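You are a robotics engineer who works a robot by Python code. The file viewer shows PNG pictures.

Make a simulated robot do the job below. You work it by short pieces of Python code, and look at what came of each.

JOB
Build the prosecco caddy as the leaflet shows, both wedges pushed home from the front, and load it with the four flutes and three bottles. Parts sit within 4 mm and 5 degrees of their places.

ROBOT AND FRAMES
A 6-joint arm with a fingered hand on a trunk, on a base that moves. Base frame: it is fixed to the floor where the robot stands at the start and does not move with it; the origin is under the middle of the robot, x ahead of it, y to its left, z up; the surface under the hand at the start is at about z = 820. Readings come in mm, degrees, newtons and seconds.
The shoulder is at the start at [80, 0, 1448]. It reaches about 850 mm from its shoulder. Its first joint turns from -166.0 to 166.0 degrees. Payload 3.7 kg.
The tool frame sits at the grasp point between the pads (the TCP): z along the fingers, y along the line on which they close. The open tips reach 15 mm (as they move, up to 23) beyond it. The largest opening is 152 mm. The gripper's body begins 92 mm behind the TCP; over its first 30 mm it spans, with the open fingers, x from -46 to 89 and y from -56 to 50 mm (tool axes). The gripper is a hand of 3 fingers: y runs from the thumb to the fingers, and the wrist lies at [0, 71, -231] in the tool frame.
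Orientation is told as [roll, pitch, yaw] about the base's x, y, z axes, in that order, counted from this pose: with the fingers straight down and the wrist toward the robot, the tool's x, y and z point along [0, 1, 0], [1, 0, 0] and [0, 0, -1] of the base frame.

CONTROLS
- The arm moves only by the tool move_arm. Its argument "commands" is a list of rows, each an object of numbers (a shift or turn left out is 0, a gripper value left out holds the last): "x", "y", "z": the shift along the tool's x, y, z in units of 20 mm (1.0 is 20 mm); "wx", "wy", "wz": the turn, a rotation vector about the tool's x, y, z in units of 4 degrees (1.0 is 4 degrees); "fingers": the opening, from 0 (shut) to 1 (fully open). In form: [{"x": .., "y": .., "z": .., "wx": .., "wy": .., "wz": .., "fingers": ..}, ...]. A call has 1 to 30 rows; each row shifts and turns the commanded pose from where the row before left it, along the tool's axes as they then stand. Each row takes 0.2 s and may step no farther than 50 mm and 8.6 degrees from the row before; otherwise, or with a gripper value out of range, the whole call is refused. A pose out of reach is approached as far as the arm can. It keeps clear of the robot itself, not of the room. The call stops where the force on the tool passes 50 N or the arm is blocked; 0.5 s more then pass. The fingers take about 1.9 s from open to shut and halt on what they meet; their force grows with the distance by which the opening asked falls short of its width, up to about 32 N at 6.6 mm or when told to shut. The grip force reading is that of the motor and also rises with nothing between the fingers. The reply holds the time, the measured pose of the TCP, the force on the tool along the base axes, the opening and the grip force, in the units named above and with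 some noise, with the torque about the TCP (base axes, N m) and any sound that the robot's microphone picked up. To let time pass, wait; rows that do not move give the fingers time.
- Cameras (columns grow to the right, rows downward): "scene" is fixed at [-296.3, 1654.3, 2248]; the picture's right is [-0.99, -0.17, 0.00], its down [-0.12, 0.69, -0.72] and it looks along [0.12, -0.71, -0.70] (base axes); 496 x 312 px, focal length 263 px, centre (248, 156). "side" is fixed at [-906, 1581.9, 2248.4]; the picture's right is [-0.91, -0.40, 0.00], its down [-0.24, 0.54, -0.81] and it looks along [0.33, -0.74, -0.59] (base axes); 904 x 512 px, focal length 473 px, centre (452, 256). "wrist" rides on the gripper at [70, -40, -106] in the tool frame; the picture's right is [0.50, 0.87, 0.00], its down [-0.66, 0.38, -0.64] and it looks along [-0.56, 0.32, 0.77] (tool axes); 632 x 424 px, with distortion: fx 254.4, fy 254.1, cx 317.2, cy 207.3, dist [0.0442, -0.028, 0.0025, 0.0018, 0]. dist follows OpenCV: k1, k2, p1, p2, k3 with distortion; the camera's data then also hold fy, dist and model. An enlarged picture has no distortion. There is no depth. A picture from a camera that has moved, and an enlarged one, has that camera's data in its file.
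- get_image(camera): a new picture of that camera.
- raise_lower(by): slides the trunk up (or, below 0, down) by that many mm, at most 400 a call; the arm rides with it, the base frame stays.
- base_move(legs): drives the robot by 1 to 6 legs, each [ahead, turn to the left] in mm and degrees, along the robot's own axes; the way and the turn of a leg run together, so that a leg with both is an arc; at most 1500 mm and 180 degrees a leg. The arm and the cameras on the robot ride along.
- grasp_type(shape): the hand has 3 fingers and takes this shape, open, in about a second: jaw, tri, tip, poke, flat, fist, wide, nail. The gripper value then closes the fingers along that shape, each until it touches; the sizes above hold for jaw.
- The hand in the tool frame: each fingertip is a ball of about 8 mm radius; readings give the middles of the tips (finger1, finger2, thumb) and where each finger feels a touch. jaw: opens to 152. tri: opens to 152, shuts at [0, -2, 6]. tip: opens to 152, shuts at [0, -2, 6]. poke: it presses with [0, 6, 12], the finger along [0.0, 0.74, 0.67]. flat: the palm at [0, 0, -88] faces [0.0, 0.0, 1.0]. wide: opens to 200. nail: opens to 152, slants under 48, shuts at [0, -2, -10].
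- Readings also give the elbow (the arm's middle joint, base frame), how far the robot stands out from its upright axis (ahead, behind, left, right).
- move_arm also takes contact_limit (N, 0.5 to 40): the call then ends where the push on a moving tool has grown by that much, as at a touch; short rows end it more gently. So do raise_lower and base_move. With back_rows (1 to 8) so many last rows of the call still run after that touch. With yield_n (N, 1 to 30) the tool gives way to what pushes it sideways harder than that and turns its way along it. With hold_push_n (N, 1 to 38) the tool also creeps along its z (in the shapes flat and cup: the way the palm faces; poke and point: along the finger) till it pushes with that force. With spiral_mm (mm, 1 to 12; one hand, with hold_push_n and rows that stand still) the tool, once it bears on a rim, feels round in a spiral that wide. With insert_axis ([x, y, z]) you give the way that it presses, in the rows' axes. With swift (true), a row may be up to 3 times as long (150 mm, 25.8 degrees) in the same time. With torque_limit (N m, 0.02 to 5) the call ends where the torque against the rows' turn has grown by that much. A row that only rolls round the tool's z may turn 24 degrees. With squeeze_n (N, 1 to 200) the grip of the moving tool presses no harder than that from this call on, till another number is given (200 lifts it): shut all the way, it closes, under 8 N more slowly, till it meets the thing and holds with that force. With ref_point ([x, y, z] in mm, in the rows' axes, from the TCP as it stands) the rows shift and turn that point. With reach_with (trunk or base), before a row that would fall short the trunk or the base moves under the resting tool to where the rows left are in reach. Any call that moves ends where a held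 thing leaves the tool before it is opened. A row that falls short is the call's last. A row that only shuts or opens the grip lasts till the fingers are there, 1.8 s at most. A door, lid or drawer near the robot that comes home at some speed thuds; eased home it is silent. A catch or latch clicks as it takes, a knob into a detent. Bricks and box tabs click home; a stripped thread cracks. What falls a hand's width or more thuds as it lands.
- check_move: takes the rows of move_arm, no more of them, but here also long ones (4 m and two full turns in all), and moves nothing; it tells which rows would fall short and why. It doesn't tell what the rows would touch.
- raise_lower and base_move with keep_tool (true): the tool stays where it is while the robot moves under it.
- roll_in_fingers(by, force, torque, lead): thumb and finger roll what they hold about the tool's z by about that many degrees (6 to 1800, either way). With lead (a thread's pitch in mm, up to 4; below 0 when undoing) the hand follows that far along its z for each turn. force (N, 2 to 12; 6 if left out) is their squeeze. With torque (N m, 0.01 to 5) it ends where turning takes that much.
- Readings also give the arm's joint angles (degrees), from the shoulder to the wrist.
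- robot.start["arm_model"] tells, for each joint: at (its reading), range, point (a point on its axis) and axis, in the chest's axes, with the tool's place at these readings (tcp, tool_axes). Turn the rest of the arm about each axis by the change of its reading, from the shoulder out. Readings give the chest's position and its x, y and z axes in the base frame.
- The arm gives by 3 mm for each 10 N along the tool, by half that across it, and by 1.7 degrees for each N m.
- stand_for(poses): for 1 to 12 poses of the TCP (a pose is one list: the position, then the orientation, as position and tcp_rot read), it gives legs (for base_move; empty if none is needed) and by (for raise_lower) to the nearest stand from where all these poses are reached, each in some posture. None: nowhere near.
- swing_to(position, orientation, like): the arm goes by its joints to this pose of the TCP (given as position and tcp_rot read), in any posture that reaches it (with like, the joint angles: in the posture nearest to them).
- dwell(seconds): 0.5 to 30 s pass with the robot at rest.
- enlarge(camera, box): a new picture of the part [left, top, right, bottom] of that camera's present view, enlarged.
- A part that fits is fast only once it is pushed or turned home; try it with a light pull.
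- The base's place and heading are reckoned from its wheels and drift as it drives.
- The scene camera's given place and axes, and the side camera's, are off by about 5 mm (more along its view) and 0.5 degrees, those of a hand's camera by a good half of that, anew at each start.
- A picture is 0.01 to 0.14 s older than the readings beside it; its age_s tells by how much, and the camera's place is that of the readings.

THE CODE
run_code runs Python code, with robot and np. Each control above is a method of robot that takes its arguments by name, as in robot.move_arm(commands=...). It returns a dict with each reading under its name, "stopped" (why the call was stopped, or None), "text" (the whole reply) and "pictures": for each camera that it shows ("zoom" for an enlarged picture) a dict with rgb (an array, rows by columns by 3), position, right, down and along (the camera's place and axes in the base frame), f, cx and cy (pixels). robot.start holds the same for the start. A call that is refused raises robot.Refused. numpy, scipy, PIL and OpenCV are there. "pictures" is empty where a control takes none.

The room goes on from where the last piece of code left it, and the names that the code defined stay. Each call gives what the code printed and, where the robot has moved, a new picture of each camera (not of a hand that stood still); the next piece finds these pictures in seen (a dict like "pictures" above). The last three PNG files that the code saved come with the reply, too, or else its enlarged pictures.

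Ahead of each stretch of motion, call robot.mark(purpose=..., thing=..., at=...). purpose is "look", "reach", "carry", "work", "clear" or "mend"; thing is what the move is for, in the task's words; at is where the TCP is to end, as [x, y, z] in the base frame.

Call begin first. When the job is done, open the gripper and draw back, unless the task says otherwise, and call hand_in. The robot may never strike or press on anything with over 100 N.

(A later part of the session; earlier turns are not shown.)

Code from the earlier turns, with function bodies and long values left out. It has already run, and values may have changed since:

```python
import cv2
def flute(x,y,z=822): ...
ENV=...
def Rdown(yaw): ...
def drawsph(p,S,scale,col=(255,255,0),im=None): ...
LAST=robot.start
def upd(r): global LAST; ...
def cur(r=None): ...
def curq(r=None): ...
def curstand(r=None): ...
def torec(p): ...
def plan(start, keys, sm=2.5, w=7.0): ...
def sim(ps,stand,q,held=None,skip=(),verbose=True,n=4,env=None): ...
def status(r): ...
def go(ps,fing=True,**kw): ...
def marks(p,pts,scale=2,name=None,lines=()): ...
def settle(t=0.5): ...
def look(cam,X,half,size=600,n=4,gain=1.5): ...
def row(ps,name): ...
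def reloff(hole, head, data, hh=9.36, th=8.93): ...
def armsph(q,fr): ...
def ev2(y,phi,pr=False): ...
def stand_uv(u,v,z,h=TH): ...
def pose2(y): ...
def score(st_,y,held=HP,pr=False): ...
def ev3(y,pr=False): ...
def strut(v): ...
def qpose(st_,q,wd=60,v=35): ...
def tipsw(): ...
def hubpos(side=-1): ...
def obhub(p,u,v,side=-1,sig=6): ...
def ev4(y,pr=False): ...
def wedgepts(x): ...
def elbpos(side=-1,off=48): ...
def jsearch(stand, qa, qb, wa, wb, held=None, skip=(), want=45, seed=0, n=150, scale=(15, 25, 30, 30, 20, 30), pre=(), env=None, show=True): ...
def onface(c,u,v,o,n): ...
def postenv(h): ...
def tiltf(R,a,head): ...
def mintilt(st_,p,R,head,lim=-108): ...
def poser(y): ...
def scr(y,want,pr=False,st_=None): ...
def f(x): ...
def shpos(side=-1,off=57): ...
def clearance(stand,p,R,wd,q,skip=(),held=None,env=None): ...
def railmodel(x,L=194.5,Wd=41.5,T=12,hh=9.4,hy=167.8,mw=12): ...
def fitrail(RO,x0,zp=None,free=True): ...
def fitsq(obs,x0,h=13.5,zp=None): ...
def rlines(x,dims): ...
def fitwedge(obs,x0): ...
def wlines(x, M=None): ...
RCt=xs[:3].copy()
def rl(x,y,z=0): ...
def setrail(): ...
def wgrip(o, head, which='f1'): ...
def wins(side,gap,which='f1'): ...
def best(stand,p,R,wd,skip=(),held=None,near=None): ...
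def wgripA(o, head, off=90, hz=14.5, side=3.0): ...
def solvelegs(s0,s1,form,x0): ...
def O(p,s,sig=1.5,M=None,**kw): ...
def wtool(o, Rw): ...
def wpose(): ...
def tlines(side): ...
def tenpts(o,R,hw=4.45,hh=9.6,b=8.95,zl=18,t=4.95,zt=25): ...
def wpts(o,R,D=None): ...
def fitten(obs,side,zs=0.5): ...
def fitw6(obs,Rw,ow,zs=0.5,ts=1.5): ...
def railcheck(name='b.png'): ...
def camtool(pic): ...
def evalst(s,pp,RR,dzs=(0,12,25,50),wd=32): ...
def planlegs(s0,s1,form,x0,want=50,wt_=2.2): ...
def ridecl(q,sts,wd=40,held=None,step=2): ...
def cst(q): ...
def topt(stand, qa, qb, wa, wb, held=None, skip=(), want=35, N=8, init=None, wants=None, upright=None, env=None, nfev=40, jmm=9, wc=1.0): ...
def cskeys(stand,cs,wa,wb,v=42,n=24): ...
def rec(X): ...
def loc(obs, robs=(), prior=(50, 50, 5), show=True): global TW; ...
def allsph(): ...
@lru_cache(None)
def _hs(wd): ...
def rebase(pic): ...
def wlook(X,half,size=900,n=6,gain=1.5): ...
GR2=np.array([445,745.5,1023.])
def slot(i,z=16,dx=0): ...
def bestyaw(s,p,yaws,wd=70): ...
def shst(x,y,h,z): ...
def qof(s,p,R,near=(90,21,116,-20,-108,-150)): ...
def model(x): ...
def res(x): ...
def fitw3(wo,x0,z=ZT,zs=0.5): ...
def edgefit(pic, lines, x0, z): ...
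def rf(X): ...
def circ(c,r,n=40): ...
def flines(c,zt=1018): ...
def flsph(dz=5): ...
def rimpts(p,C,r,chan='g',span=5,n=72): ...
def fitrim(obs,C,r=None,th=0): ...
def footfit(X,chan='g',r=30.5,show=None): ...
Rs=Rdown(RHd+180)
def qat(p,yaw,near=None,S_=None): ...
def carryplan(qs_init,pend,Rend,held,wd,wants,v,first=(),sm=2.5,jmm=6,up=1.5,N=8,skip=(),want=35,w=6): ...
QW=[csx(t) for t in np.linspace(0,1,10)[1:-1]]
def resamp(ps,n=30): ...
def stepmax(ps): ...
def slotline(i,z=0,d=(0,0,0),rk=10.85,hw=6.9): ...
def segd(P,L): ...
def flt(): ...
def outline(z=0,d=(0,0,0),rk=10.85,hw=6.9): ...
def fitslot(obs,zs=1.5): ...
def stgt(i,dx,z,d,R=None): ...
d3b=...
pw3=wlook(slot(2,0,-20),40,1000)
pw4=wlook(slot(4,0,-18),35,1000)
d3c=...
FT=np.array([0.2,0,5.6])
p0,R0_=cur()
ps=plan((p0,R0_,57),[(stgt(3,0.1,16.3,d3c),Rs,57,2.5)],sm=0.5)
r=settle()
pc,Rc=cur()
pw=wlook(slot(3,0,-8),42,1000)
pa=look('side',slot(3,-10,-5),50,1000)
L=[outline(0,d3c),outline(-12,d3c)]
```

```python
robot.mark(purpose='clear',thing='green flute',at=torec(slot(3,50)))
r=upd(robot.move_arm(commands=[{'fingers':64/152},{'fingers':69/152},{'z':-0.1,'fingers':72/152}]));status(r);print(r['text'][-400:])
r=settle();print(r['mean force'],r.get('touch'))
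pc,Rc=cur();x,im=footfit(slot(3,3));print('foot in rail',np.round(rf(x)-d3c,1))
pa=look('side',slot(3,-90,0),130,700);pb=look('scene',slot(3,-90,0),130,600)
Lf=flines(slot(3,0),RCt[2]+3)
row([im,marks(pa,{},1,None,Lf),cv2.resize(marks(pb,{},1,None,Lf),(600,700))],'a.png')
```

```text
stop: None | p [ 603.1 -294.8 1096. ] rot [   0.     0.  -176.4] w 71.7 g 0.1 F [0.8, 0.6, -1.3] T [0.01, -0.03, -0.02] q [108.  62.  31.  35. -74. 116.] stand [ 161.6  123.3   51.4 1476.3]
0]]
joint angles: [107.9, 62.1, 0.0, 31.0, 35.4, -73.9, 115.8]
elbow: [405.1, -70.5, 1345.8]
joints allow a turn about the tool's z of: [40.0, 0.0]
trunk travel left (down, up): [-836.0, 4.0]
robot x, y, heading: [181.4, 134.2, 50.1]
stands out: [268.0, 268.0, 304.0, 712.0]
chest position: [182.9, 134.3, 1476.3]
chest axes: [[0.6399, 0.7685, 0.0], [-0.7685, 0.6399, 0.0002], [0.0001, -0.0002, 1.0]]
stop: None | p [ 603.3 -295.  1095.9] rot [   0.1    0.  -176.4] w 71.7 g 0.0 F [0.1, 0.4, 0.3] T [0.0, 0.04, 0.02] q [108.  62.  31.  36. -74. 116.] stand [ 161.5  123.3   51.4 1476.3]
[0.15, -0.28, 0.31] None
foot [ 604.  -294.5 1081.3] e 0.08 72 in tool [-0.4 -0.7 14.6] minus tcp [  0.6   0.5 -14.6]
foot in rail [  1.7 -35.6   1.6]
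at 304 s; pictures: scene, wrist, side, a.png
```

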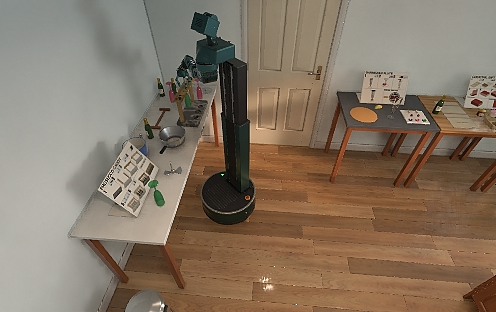

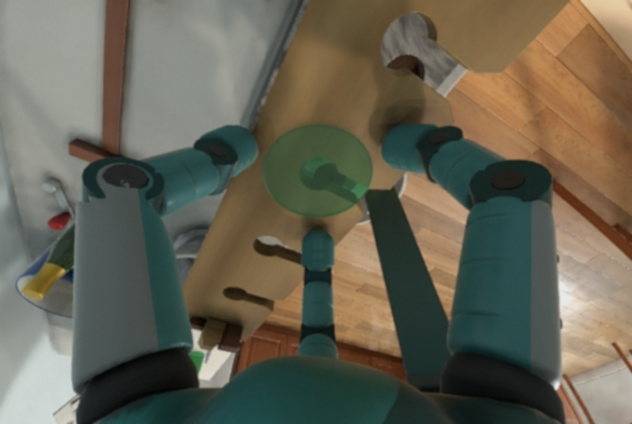

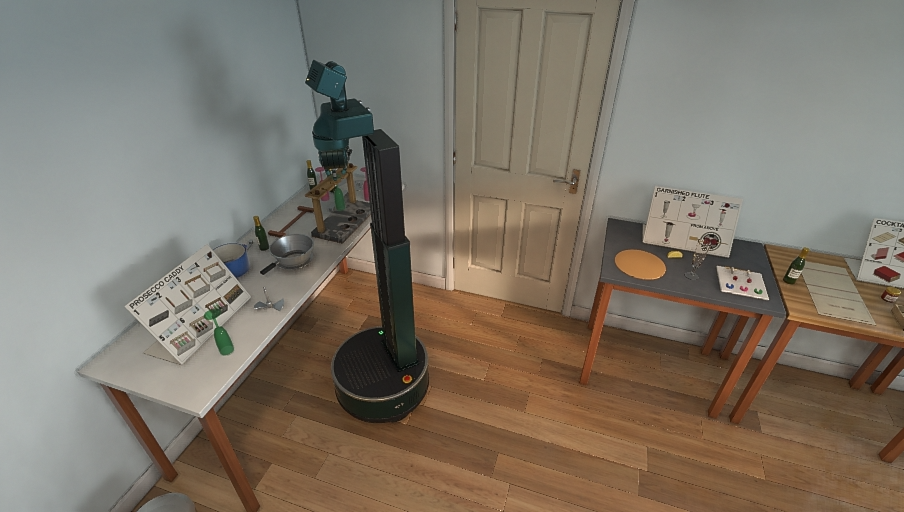

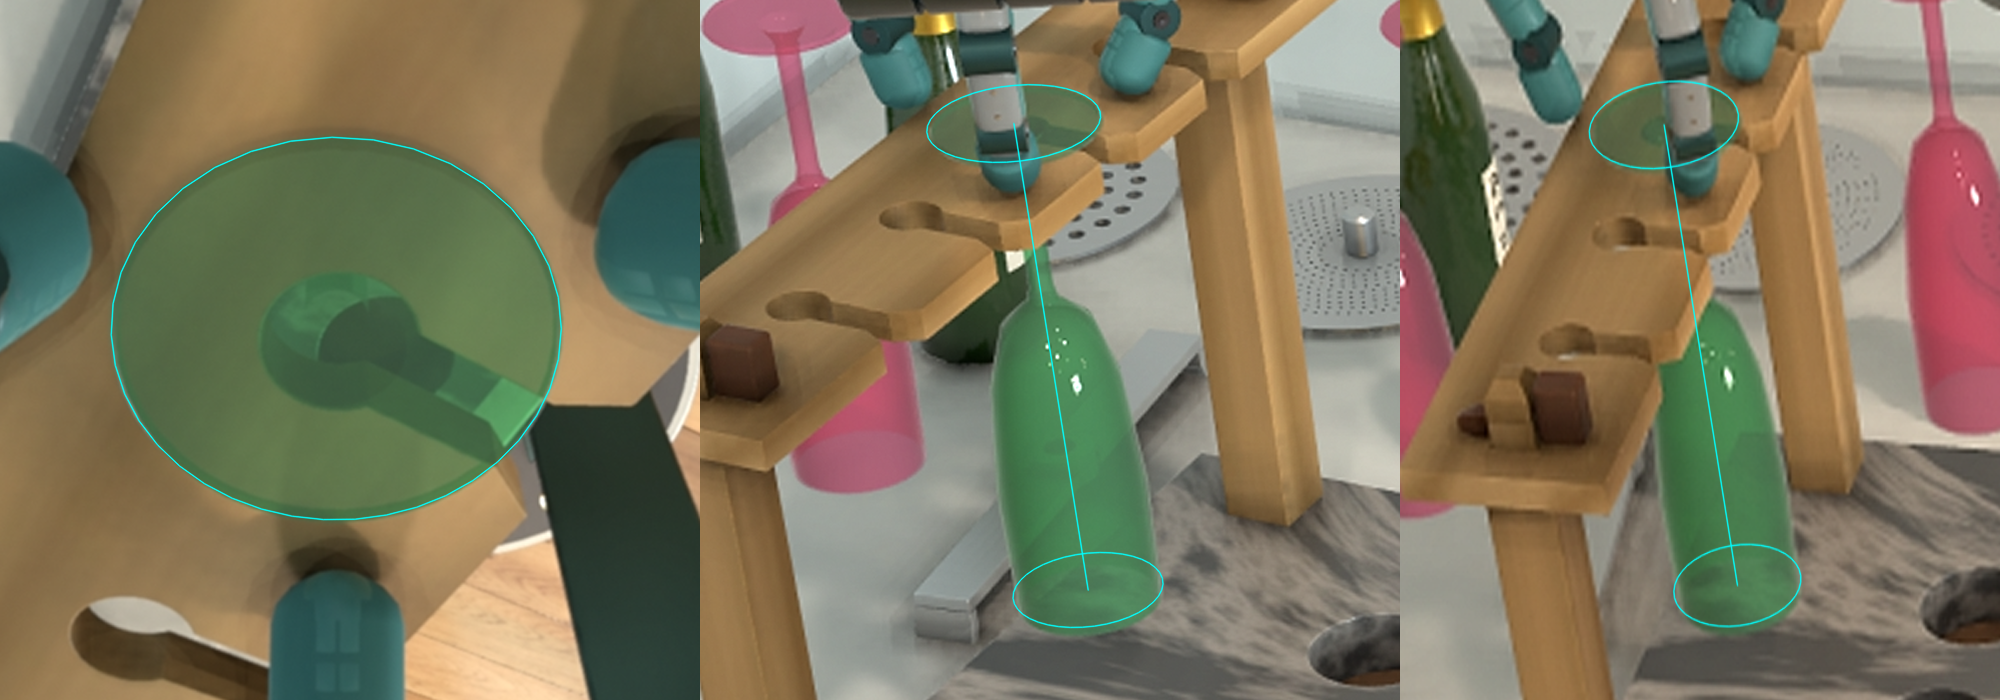

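```python
def hung(i): 
    s=slot(i,0);return flute(s[0],s[1],RCt[2]+3-196)
ENV['hung3']=hung(3)
S=curstand();p0,R0_=cur();q0=curq()
G2=np.array([443,744.7,1019.5]);Rg=Rdown(280)
p1=p0+[-4,3,24];qa=best(S,p1,R0_,72,(),None,q0)[0]
pg=G2+[0,0,50];qb=best(S,pg,Rg,84,(),None,np.array([-12,51,40,27,-59,136.]))[0];print(qa,qb)
csx=topt(S,qa,qb,72,84,want=50,N=8,init=[qa]+QW[::-1]+[qb],wants={('column','arm'):30,('wedgeL','fing'):30,('tenL','fing'):30,('rail','fing'):35,('hung3','fing'):30,('green2','fing'):38},nfev=25,jmm=8)
ps=plan((p0,R0_,72),[(p0+[0,0,10],R0_,72,12),(p1,R0_,72,20)]+cskeys(S,csx,72,84,[36,48,48,48,48,34]),sm=2,w=7.8)
ps=resamp(ps);print(stepmax(ps));r=sim(ps,S,q0,n=8)
for i in range(0,len(ps),2): print(i,np.round(ps[i][0]),np.round(ps[i][1][:,2],2),np.round(r['qs'][i]))
```

```text
[108.01  60.05  40.63  34.44 -80.04 120.  ] [-12.1   49.76  51.65  24.15 -69.21 141.4 ]
  topt cost 744
(np.float64(47.02696563647341), np.float64(6.044451793694753))
  rows 29 max step 7 jm 8 min|q5| 69 q0 [108.  62.  30.  35. -73. 115.] q1 [-12.  50.  52.  24. -69. 141.]
   [('rail/fing', 3, 0), ('hung3/fing', 6, 0), ('tenL/fing', 29, 9), ('green2/fing', 38, 27), ('wedgeL/fing', 44, 7), ('column/arm', 53, 0), ('postL/fing', 55, 9), ('leaflet/hand', 59, 20)]
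0 [ 603. -295. 1096.] [ 0. -0. -1.] [108.  62.  30.  35. -73. 115.]
2 [ 602. -293. 1109.] [-0. -0. -1.] [108.  61.  36.  35. -77. 118.]
4 [ 613. -246. 1130.] [-0.01  0.07 -1.  ] [105.  57.  50.  36. -88. 126.]
6 [ 627. -167. 1142.] [-0.04  0.18 -0.98] [100.  51.  64.  39. -98. 136.]
8 [ 637.  -80. 1145.] [-0.08  0.26 -0.96] [  94.   45.   76.   42. -104.  145.]
10 [ 641.   14. 1139.] [-0.13  0.33 -0.94] [  86.   39.   85.   46. -107.  153.]
12 [ 637.  105. 1129.] [-0.2   0.37 -0.91] [  77.   34.   91.   48. -108.  159.]
14 [ 626.  194. 1118.] [-0.3   0.38 -0.88] [  67.   31.   93.   49. -108.  162.]
16 [ 607.  281. 1108.] [-0.4   0.32 -0.86] [  55.   30.   92.   49. -107.  163.]
18 [ 585.  368. 1099.] [-0.46  0.23 -0.85] [  43.   31.   89.   48. -105.  163.]
20 [ 559.  454. 1091.] [-0.48  0.13 -0.87] [  30.   33.   84.   45. -101.  160.]
22 [ 530.  538. 1084.] [-0.42  0.04 -0.91] [ 17.  37.  77.  41. -96. 157.]
24 [ 500.  616. 1078.] [-0.32 -0.01 -0.95] [  6.  41.  69.  36. -88. 152.]
26 [ 472.  685. 1072.] [-0.17 -0.02 -0.99] [ -4.  46.  60.  30. -79. 147.]
28 [ 447.  738. 1070.] [-0.02 -0.   -1.  ] [-11.  49.  53.  25. -71. 142.]
at 304 s; pictures: none, as the robot has not moved
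```

```python
robot.mark(purpose='reach',thing='green flute',at=torec(G2+[0,0,5.5]))
rr=go(ps);settle()
x,im=footfit(G2);pa=look('side',G2+[0,0,20],110,700)
row([im,drawsph(pa,allsph(),1)],'a.png')
```

```text
stop: None | p [ 446.7  745.9 1069.8] rot [  0.2   0.2 -80.2] w 83.0 g 0.0 F [0.6, 0.3, 0.9] T [-0.02, -0.03, -0.03] q [-12.  50.  51.  24. -68. 141.] stand [ 161.7  123.6   51.4 1476.3]
  err [3.8 1.2 0.3] [ 0.2 -0.2 -0.2]
stop: None | p [ 446.5  745.8 1069.7] rot [  0.2   0.3 -80.2] w 83.0 g 0.1 F [0.4, 0.0, 0.0] T [-0.01, 0.0, 0.01] q [-12.  50.  51.  24. -68. 141.] stand [ 161.4  123.8   51.4 1476.3]
foot [ 443.3  744.5 1019.4] e 0.07 63 in tool [-3.5  1.  50.3] minus tcp [ -3.2  -1.3 -50.3]
at 310 s; pictures: scene, wrist, side, a.png
```

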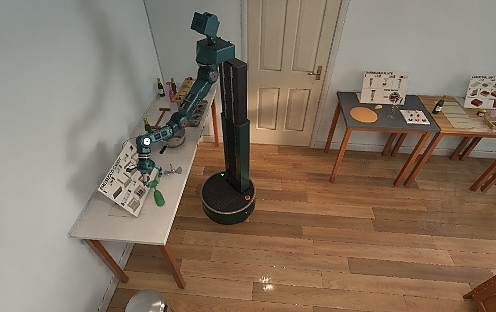

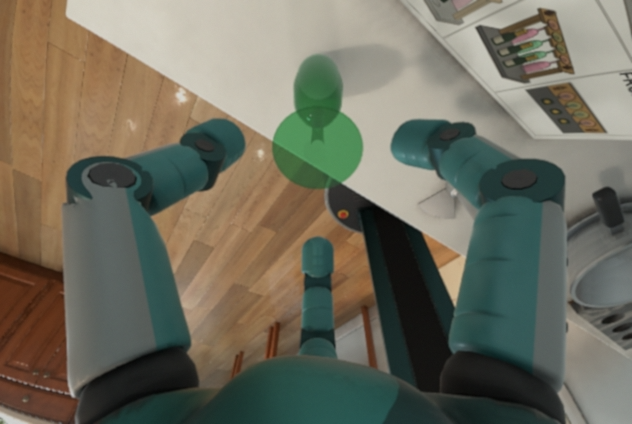

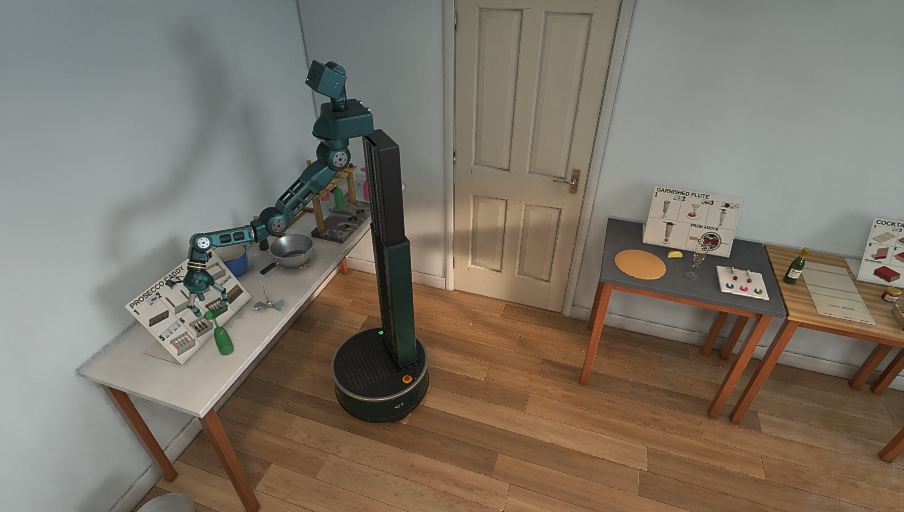

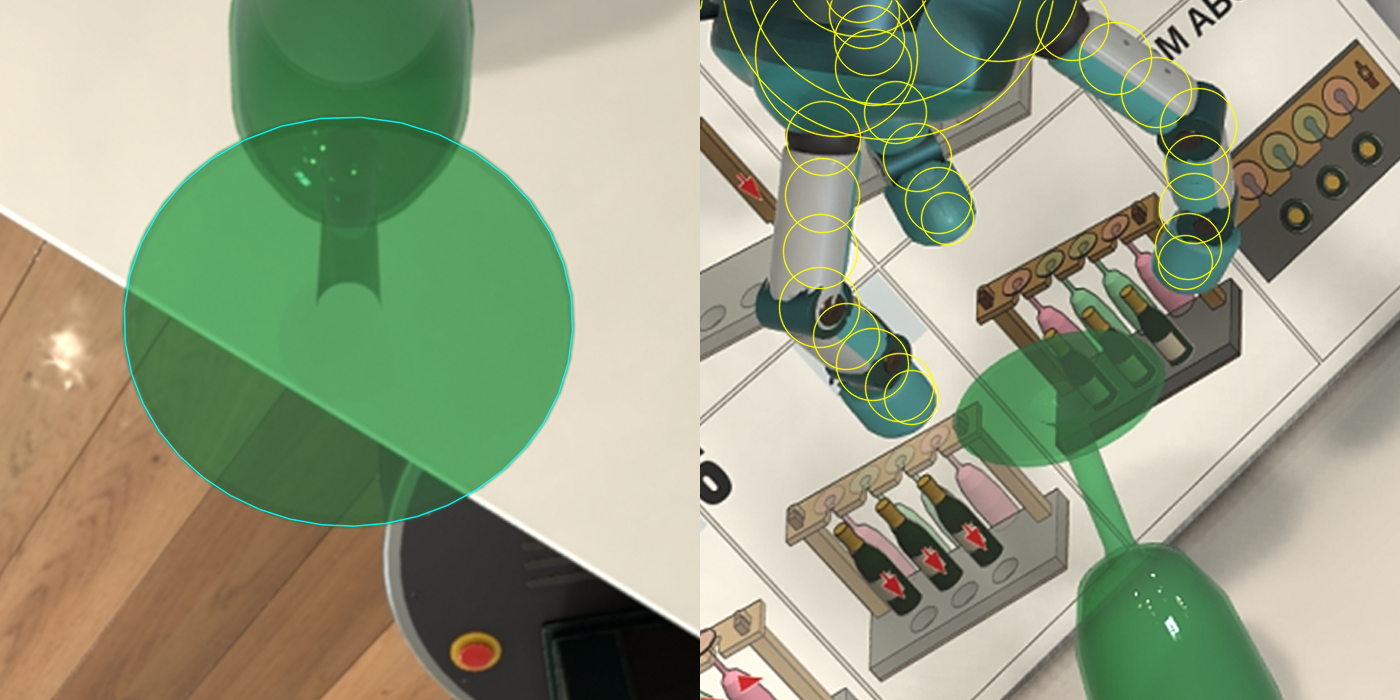

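```python
def descend(x,R,chan='g',wd=76):
    p0,R0_=cur();pt=x+[0,0,5.6]
    ps=plan((p0,R0_,LAST['width']),[(pt+[0,0,15],R,80,20),(pt,R,wd,10)],sm=1.2)
    go(ps);settle();x,im=footfit(x,chan);pc,Rc=cur();return x,im,Rc.T@(x-pc)
x,im,e=descend(x,Rg)
if np.hypot(e[0],e[1])<2.2 and 4.2<e[2]<7:
    r=upd(robot.move_arm(commands=[{'fingers':0.0}],squeeze_n=7.5));r=settle(0.6);print(r['touch'],r['mean force'])
    x,im=footfit(x)
pa=look('side',x-[0,0,90],130,700);row([im,marks(pa,{},1,None,flines(GR2))],'a.png')
```

```text
stop: None | p [ 441.5  742.6 1026.8] rot [  0.2  -0.3 -80.2] w 75.9 g 0.1 F [0.0, -0.3, -0.4] T [-0.02, -0.03, -0.01] q [-12.  49.  43.  25. -61. 138.] stand [ 161.4  123.7   51.4 1476.3]
  err [-1.8 -1.9  1.8] [-0.3 -0.2 -0.2]
stop: None | p [ 441.5  742.6 1026.9] rot [  0.2  -0.2 -80.2] w 75.9 g 0.0 F [-0.6, 0.4, 0.3] T [0.01, 0.01, 0.03] q [-12.  49.  44.  25. -61. 138.] stand [ 161.4  123.7   51.4 1476.3]
foot [ 442.6  745.1 1019.5] e 0.08 65 in tool [ 1.5 -2.3  7.4] minus tcp [ 1.1  2.5 -7.4]
at 312 s; pictures: scene, wrist, side, a.png
```

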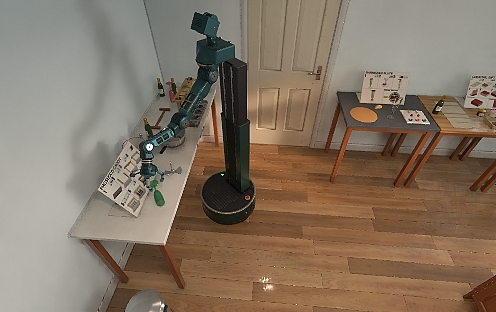

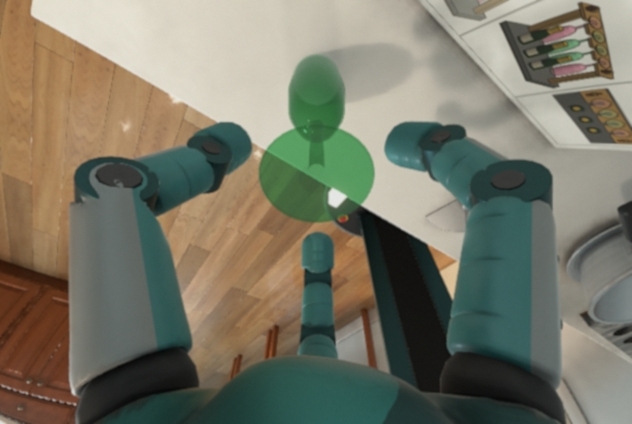

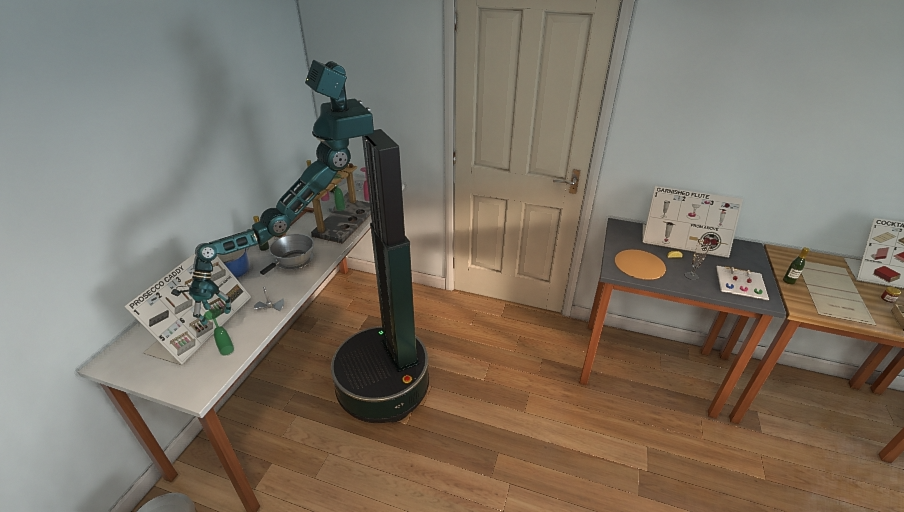

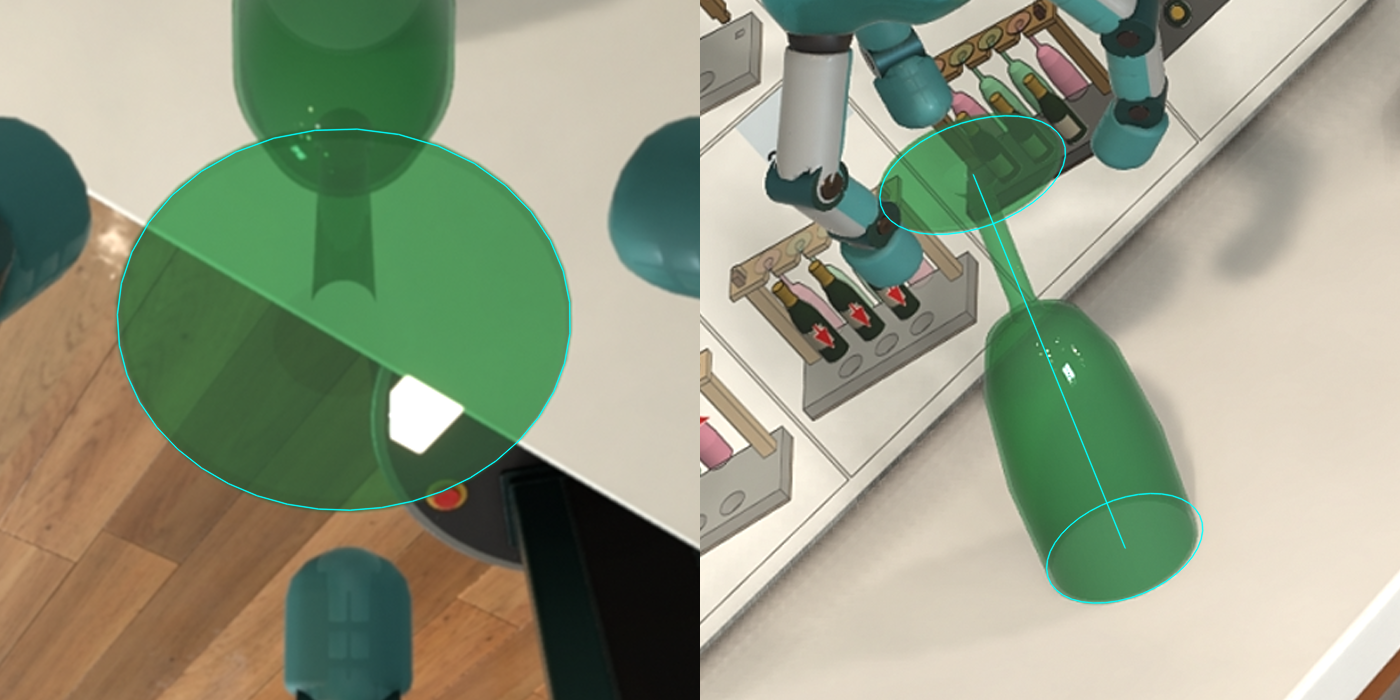

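```python
def trimgrip(x,e,chan='g'):
    r=upd(robot.move_arm(commands=[{'x':e[0]/20*0.85,'y':e[1]/20*0.85,'z':(e[2]-5.6)/20,'fingers':70/152},{}]));status(r)
    x,im=footfit(x,chan);pc,Rc=cur();return x,im,Rc.T@(x-pc)
def closefoot(x,chan='g'):
    upd(robot.move_arm(commands=[{'fingers':0.0}],squeeze_n=7.5));r=settle(0.6);print(r.get('touch'),r['mean force'])
    return footfit(x,chan)
x,im,e=trimgrip(x,e)
if np.hypot(e[0],e[1])<2.2 and 4.0<e[2]<7: x,im=closefoot(x)
pa=look('side',x-[0,0,90],130,700);row([im,marks(pa,{},1,None,flines(GR2))],'a.png')
```

```text
stop: None | p [ 440.3  745.5 1025.5] rot [  0.2  -0.1 -79.7] w 66.2 g 0.1 F [0.4, 0.0, -0.4] T [0.03, 0.01, 0.02] q [-12.  50.  41.  26. -60. 137.] stand [ 161.4  123.6   51.4 1476.3]
foot [ 441.5  745.8 1020. ] e 0.06 53 in tool [ 1.2 -0.1  5.6] minus tcp [ 1.2  0.3 -5.5]
stop: None | p [ 440.4  745.5 1025.2] rot [  0.2  -0.1 -79.8] w 55.4 g 7.3 F [-0.4, 0.3, -0.2] T [0.03, -0.01, 0.02] q [-12.  50.  41.  26. -60. 137.] stand [ 161.4  123.7   51.4 1476.3]
[[28.2, 15.4, 5.7], [-27.0, 16.1, 6.0], [-0.1, -29.7, 7.6]] [-0.01, 0.06, 0.56]
foot [ 440.4  744.9 1019.8] e 0.08 44 in tool [-0.1  0.6  5.4] minus tcp [-0.  -0.6 -5.4]
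at 315 s; pictures: scene, wrist, side, a.png
```

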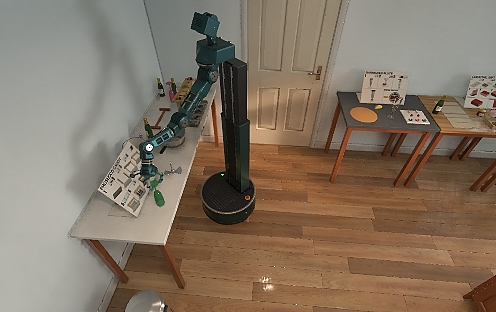

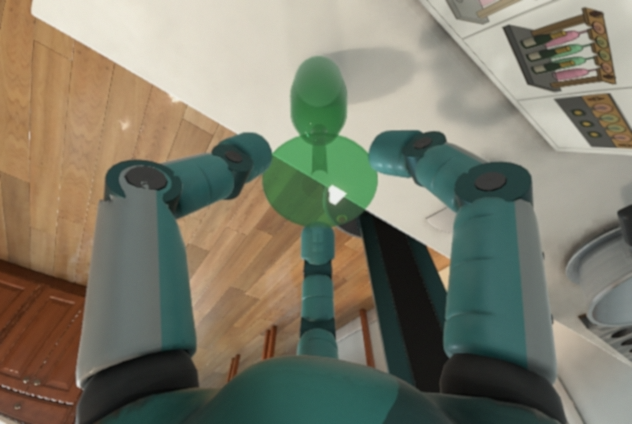

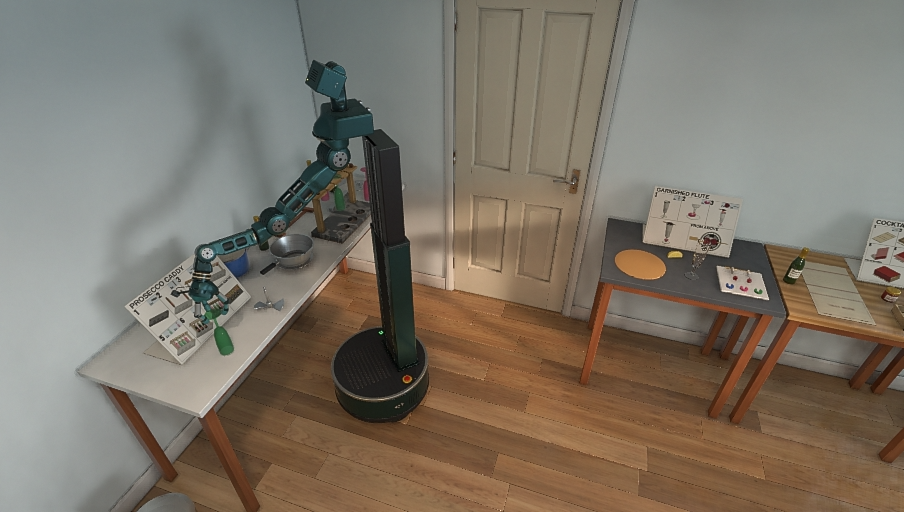

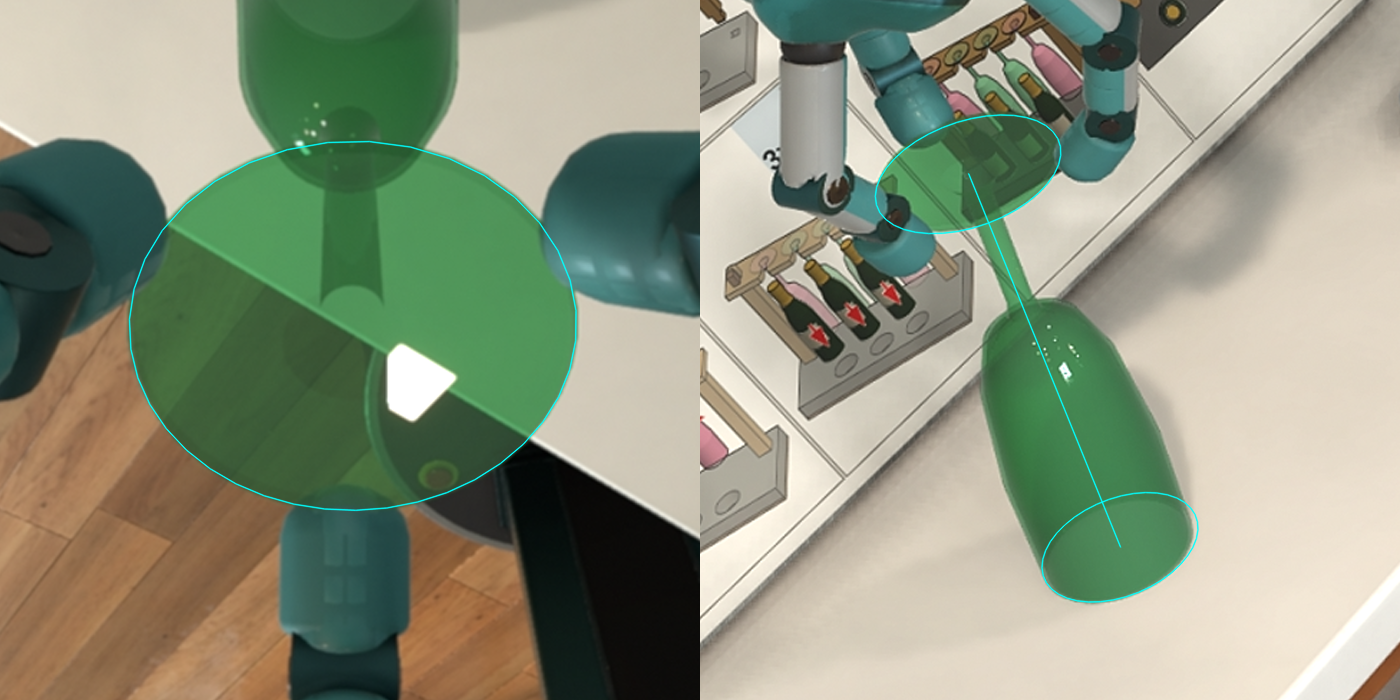

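```python
ENV.pop('green2',None)
def liftcheck(R,chan='g',dz=42,dxy=(0,0)):
    p0,R0_=cur()
    ps=plan((p0,R0_,57),[(p0+[0,0,10],R0_,57,7),(p0+[dxy[0],dxy[1],dz],R,57,18)],sm=1.2)
    go(ps,fing=False);r=settle();print(r.get('touch'),r['mean force'])
    pc,Rc=cur();x,im=footfit(pc+Rc@[0,0,5.5],chan);e=Rc.T@(x-pc)
    return e,im,(r.get('touch') and all(t is not None for t in r['touch']) and np.hypot(e[0],e[1])<2 and 3.5<e[2]<7.5)
robot.mark(purpose='carry',thing='green flute',at=torec(slot(2,16)))
e,im,ok=liftcheck(Rg,dxy=(0,-3));print(ok)
FT=e.copy();HF=flsph(5.5)
ps,r=carryplan([np.array([-5,38,75,28,-85,142.])]+QW[:-1],slot(2,25,-68),Rs,HF,57,{('column','arm'):25,('mill','held'):30,('rail','fing'):20,('rail','held'):36,('postL','held'):50,('blade','held'):45},[32,45,46,46,44,38,22],sm=2.5,jmm=7,N=10)
ps=resamp(ps);print(stepmax(ps));r=sim(ps,curstand(),curq(),held=HF,n=10)
for i in range(0,len(ps),2): print(i,np.round(ps[i][0]),np.round(np.degrees(ps[i][1][:2,2]),1),np.round(r['qs'][i]))
row([im],'a.png')
```

```text
stop: None | p [ 441.9  743.4 1066.3] rot [ -0.4  -0.2 -80.2] w 55.3 g 7.9 F [0.0, -0.4, -1.2] T [-0.01, -0.01, 0.01] q [-12.  50.  52.  24. -69. 142.] stand [ 161.5  124.    51.4 1476.3]
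  err [ 1.5  0.8 -0.9] [-0.3  0.4 -0.2]
stop: None | p [ 441.9  743.  1065.9] rot [ -0.4  -0.3 -80.2] w 55.3 g 7.5 F [1.3, 0.4, -0.9] T [0.03, 0.04, 0.0] q [-12.  50.  51.  24. -69. 142.] stand [ 161.5  123.9   51.4 1476.3]
[[27.6, 14.5, 5.3], [-26.7, 15.6, 5.9], [0.0, -30.0, 7.5]] [-0.05, 0.18, -1.21]
foot [ 442.1  742.5 1060.8] e 0.15 43 in tool [0.1 0.5 5.1] minus tcp [ 0.2 -0.5 -5.1]
True
  topt cost 686
  rows 33 max step 9 jm 6 min|q5| 69 q0 [-12.  49.  52.  24. -69. 142.] q1 [110.  39.  81.  35. -97. 129.]
   [('rail/fing', 11, 33), ('rail/held', 21, 33), ('mill/held', 27, 23), ('wedgeL/fing', 34, 26), ('hung3/fing', 40, 33), ('blade/held', 41, 8), ('table/held', 42, 0), ('hung3/held', 42, 33), ('tenL/fing', 45, 25), ('column/arm', 46, 33)]
(np.float64(46.62744745544941), np.float64(6.510431011527679))
  rows 30 max step 10 jm 6 min|q5| 69 q0 [-12.  49.  52.  24. -69. 142.] q1 [110.  39.  81.  35. -97. 129.]
   [('rail/fing', 11, 30), ('rail/held', 21, 30), ('mill/held', 27, 14), ('wedgeL/fing', 34, 23), ('hung3/fing', 40, 30), ('blade/held', 41, 8), ('table/held', 42, 0), ('hung3/held', 42, 30), ('tenL/fing', 44, 23), ('column/arm', 46, 30)]
0 [ 442.  743. 1066.] [-0.3 -0.4] [-12.  49.  52.  24. -69. 142.]
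2 [ 458.  716. 1070.] [-0.3 -0.4] [ -9.  45.  61.  24. -75. 142.]
4 [ 491.  644. 1081.] [-0.1 -0.3] [ -2.  37.  80.  25. -86. 143.]
6 [ 520.  558. 1097.] [ 0. -0.] [  7.  30.  98.  26. -95. 147.]
8 [ 543.  474. 1111.] [0.1 0. ] [  16.   24.  111.   25. -101.  153.]
10 [ 559.  403. 1122.] [-0.  -0.1] [  25.   22.  119.   23. -106.  157.]
12 [ 572.  341. 1131.] [0.1 0.1] [  34.   20.  125.   21. -108.  161.]
14 [ 582.  279. 1137.] [0.8 0.2] [  42.   19.  128.   18. -109.  164.]
16 [ 586.  209. 1140.] [ 1.6 -0.2] [  52.   18.  131.   17. -109.  166.]
18 [ 577.  131. 1140.] [ 1.8 -1.1] [  64.   17.  133.   16. -110.  166.]
20 [ 551.   54. 1139.] [ 1.8 -1.4] [  77.   16.  134.   16. -110.  166.]
22 [ 511.  -22. 1132.] [ 1.1 -0.5] [  92.   16.  132.   19. -109.  164.]
24 [ 490.  -98. 1128.] [0.1 0.2] [ 104.   21.  122.   26. -108.  156.]
26 [ 501. -164. 1121.] [-0.4  0.4] [ 109.   29.  105.   31. -105.  145.]
28 [ 522. -210. 1109.] [-0.2  0.1] [ 110.   36.   89.   34. -100.  134.]
30 [ 531. -226. 1104.] [ 0. -0.] [110.  39.  81.  35. -97. 129.]
at 317 s; pictures: scene, wrist, side, a.png
```

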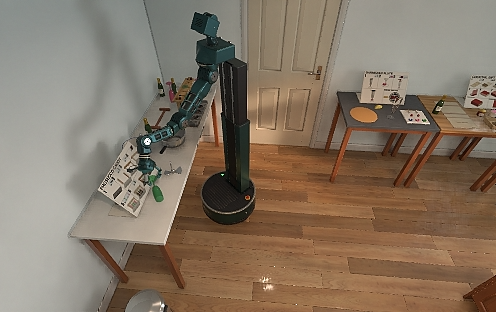

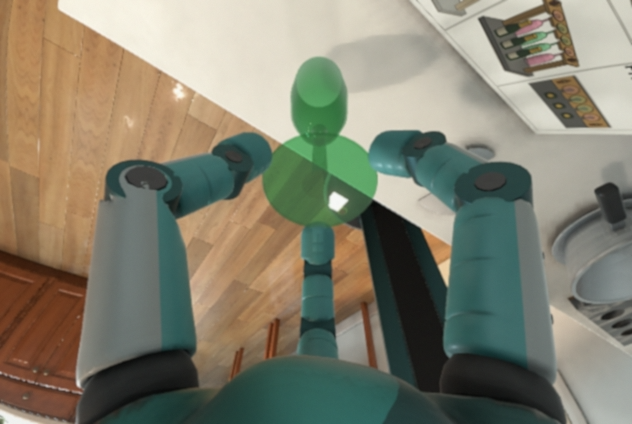

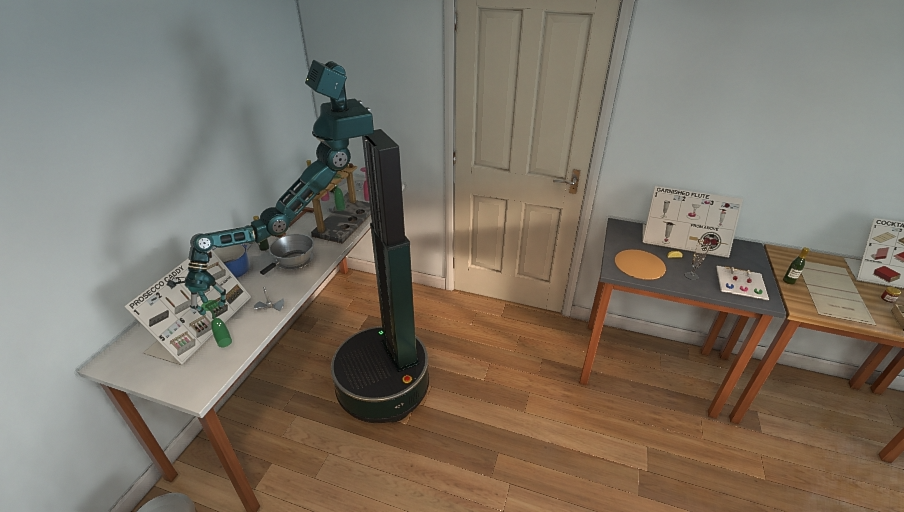

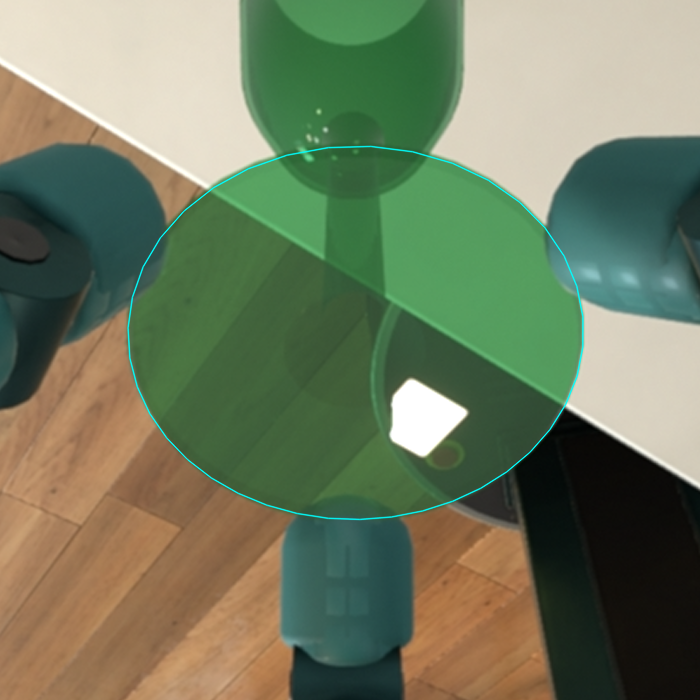

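```python
rr=go(ps,fing=False);r=settle();print(r['touch'],r['mean force'])
pc,Rc=cur();x,im=footfit(pc+Rc@[0,0,5.5]);FT=Rc.T@(x-pc)
pw=wlook(slot(2,0,-22),42,1000);pw3=wlook(slot(1,0,-35),45,1000)
L=[outline(0),outline(-12)]
row([marks(pw,{},1,None,L+flt()),marks(pw3,{},1,None,L)],'a.png')
```

```text
stop: None | p [ 534.8 -226.2 1102.6] rot [  -0.2    0.3 -176.8] w 56.4 g 7.7 F [-0.1, 0.2, -1.0] T [0.0, -0.02, -0.06] q [110.  39.  80.  35. -97. 130.] stand [ 161.5  123.4   51.4 1476.3]
  err [ 3.6  0.1 -1.2] [ 0.2 -0.3 -0.1]
stop: None | p [ 535.1 -226.4 1102.7] rot [  -0.2    0.3 -176.8] w 56.4 g 7.2 F [0.6, -0.4, -1.7] T [-0.03, -0.01, 0.01] q [110.  39.  81.  35. -97. 130.] stand [ 161.7  123.2   51.4 1476.3]
[[27.9, 15.3, 6.3], [-26.2, 15.3, 6.6], [0.4, -30.5, 5.8]] [0.55, -0.01, -1.48]
foot [ 535.2 -226.6 1097.4] e 0.08 39 in tool [ 0.1 -0.   5.3] minus tcp [ 0.  -0.1 -5.3]
at 324 s; pictures: scene, wrist, side, a.png
```

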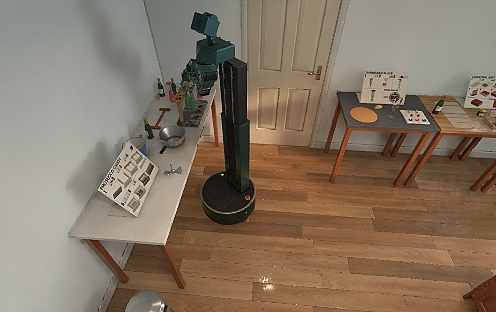

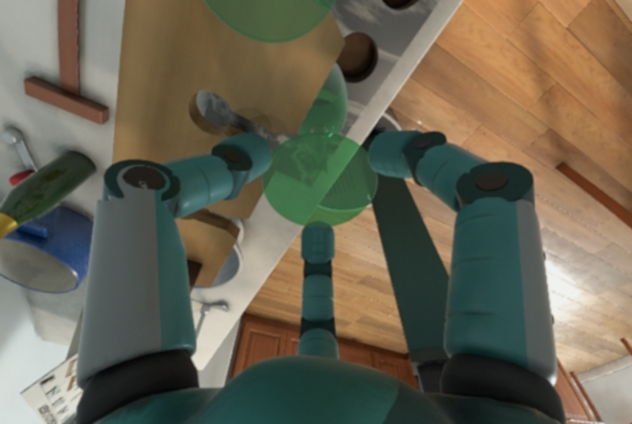

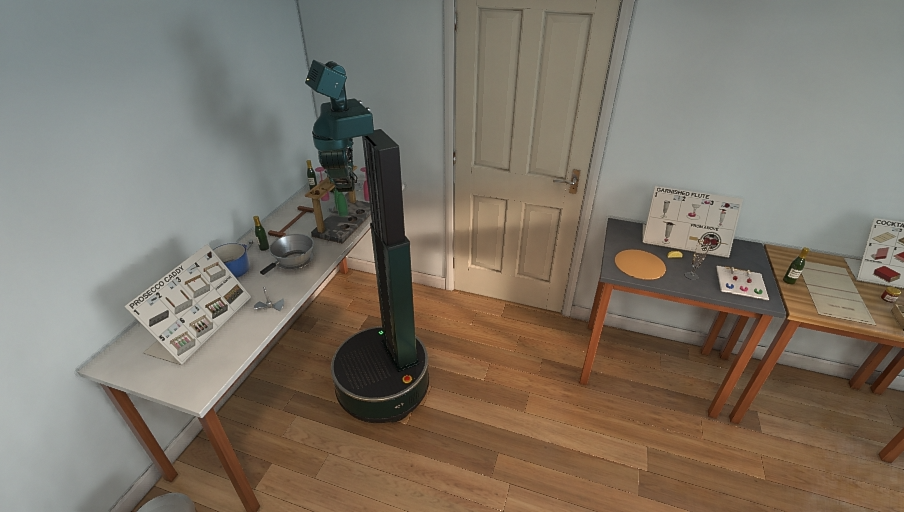

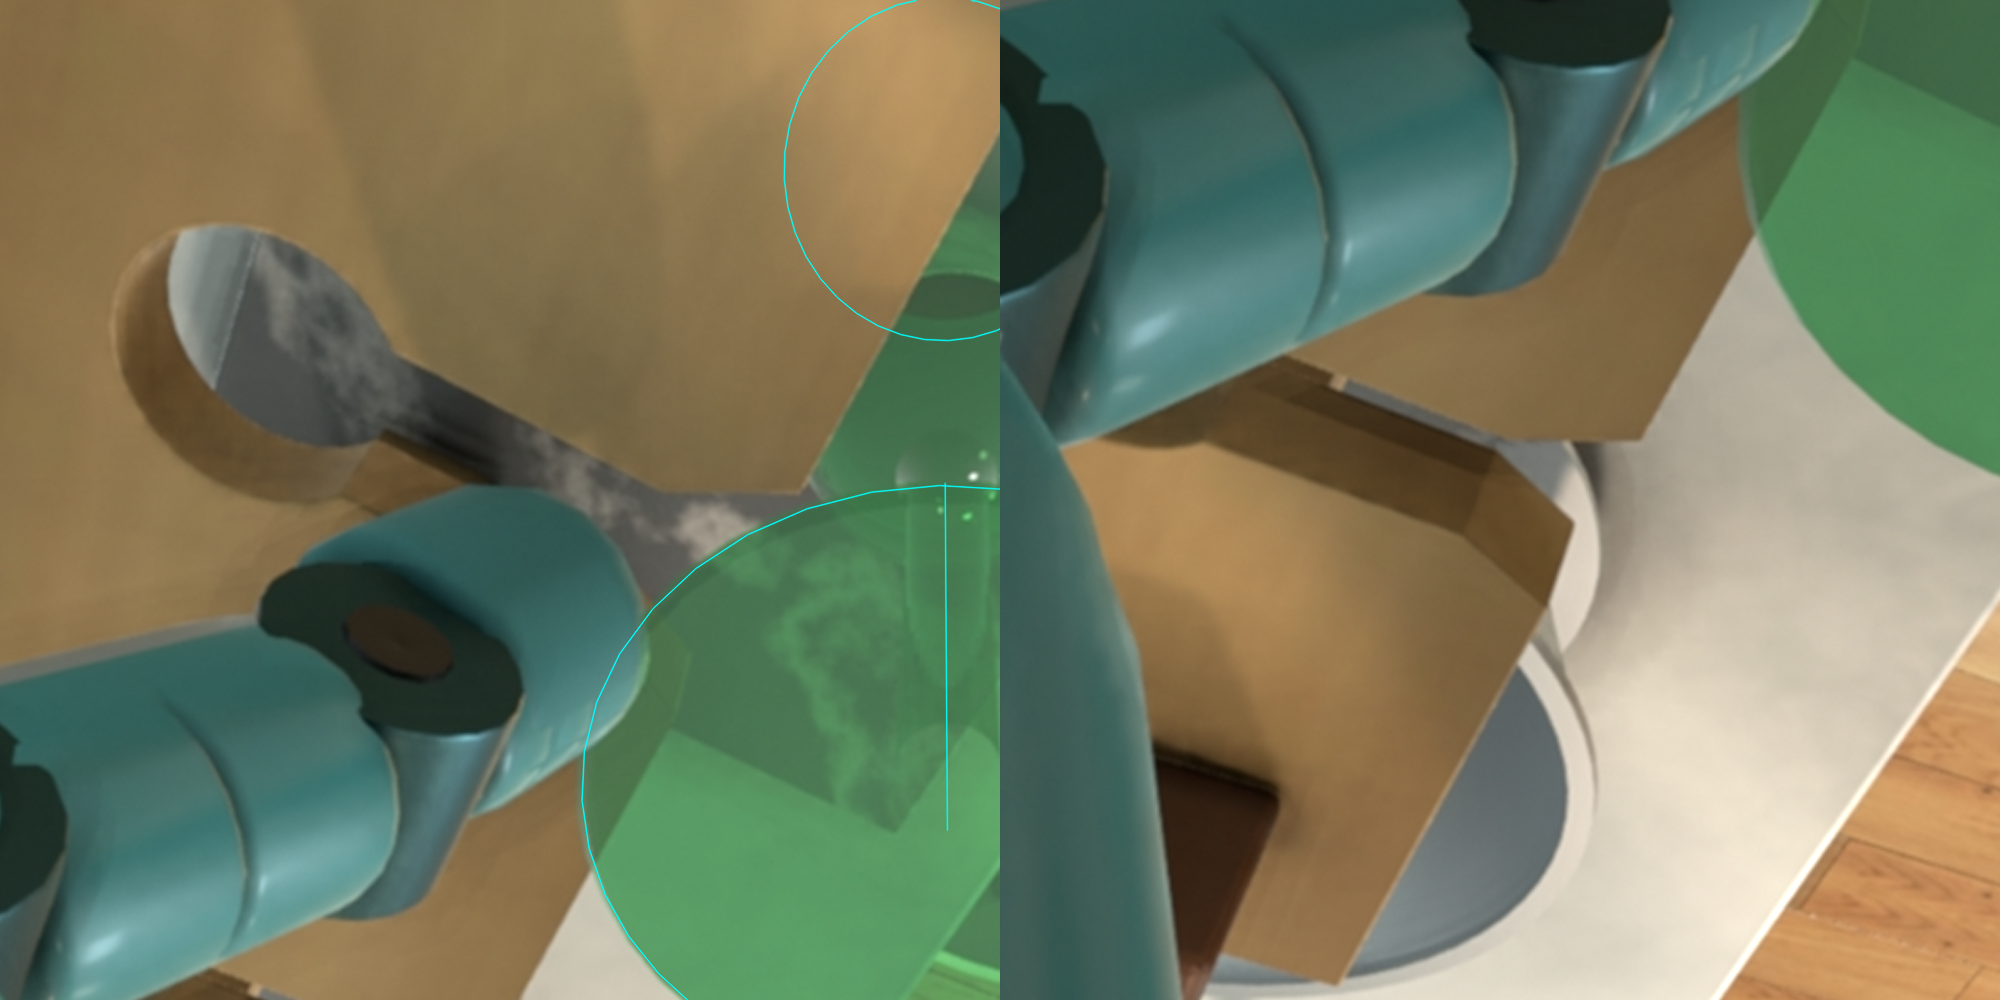

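```python
d2=fitslot([(pw,[(113,320),(135,260),(180,230),(225,224),(310,258),(365,310),(393,352),(530,424),(660,491),(730,492),(803,491),(900,315),(990,150),(340,497),(280,499),(200,465),(135,395)],0),
(pw,[(168,290),(215,388),(290,436),(345,446),(385,433),(480,480)],-12),
(pw3,[(350,380),(510,438),(580,440),(640,439),(745,245),(465,535),(548,608),(450,780),(340,984),(230,955),(210,442)],0)])
print('stem',np.round(rf(pc+Rc@[*FT[:2],25])-d2,1))
def segs(L): return [L[i:i+2] for i in range(len(L)-1)]
def dense(L,st=8):
    o=[]
    for a,b in zip(L[:-1],L[1:]):
        n=max(1,int(np.linalg.norm(b-a)/st));o+=[a+(b-a)*k/n for k in range(n)]
    return segs(np.array(o+[L[-1]]))
def olines(d,zs=(0,-12)): return sum([dense(outline(z,d)) for z in zs],[])
p0,R0_=cur()
ps=plan((p0,R0_,57),[(stgt(2,-54,24,d2),Rs,57,10),(stgt(2,-37.5,23.5,d2),Rs,57,10)],sm=1.2)
print(np.round(ps[-1][0]-p0,1))
if np.abs(d2).max()<4:
    rr=go(ps,fing=False);r=settle();print(r['mean force'])
    pc,Rc=cur();print('stem',np.round(rf(pc+Rc@[*FT[:2],25])-d2,1))
    pw=wlook(slot(2,0,-22),42,1000);pw3=wlook(slot(1,0,-20),40,1000)
row([marks(pw,{},1,None,olines(d2,(0,))),marks(pw3,{},1,None,olines(d2,(0,)))],'a.png')
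```

```text
rail offset [-0.07 -0.15  0.02] res mm [-0.  -0.  -0.1 -0.1  0.1 -0.1  0.   0.1  0.1  0.   0.2  0.2  0.2 -0.3 -0.2  0.4  0.3 -0.1 -0.1 -0.2 -0.6  0.7  0.7  0.2 -0.1 -0.  -0.2 -0.3  0.2 -0.  -0.4
 -0.3  0.1  0.1]
stem [-63.3  35.9  -1.1]
[26.4  1.8 -0.4]
stop: None | p [ 559.9 -222.6 1102.6] rot [  -0.2   -0.3 -176.2] w 56.4 g 7.6 F [0.1, -0.1, -0.9] T [0.04, 0.03, -0.03] q [107.  41.  76.  34. -94. 130.] stand [ 161.5  123.2   51.4 1476.3]
  err [-1.7  2.   0.3] [0.2 0.3 0.5]
stop: None | p [ 559.9 -222.7 1102.6] rot [  -0.2   -0.3 -176.3] w 56.4 g 7.5 F [0.2, -0.3, -1.1] T [0.02, 0.04, 0.0] q [107.  41.  76.  34. -94. 130.] stand [ 161.7  123.2   51.4 1476.3]
[-0.07, 0.11, -1.46]
stem [-38.7  38.1  -1.2]
at 326 s; pictures: scene, wrist, side, a.png
```

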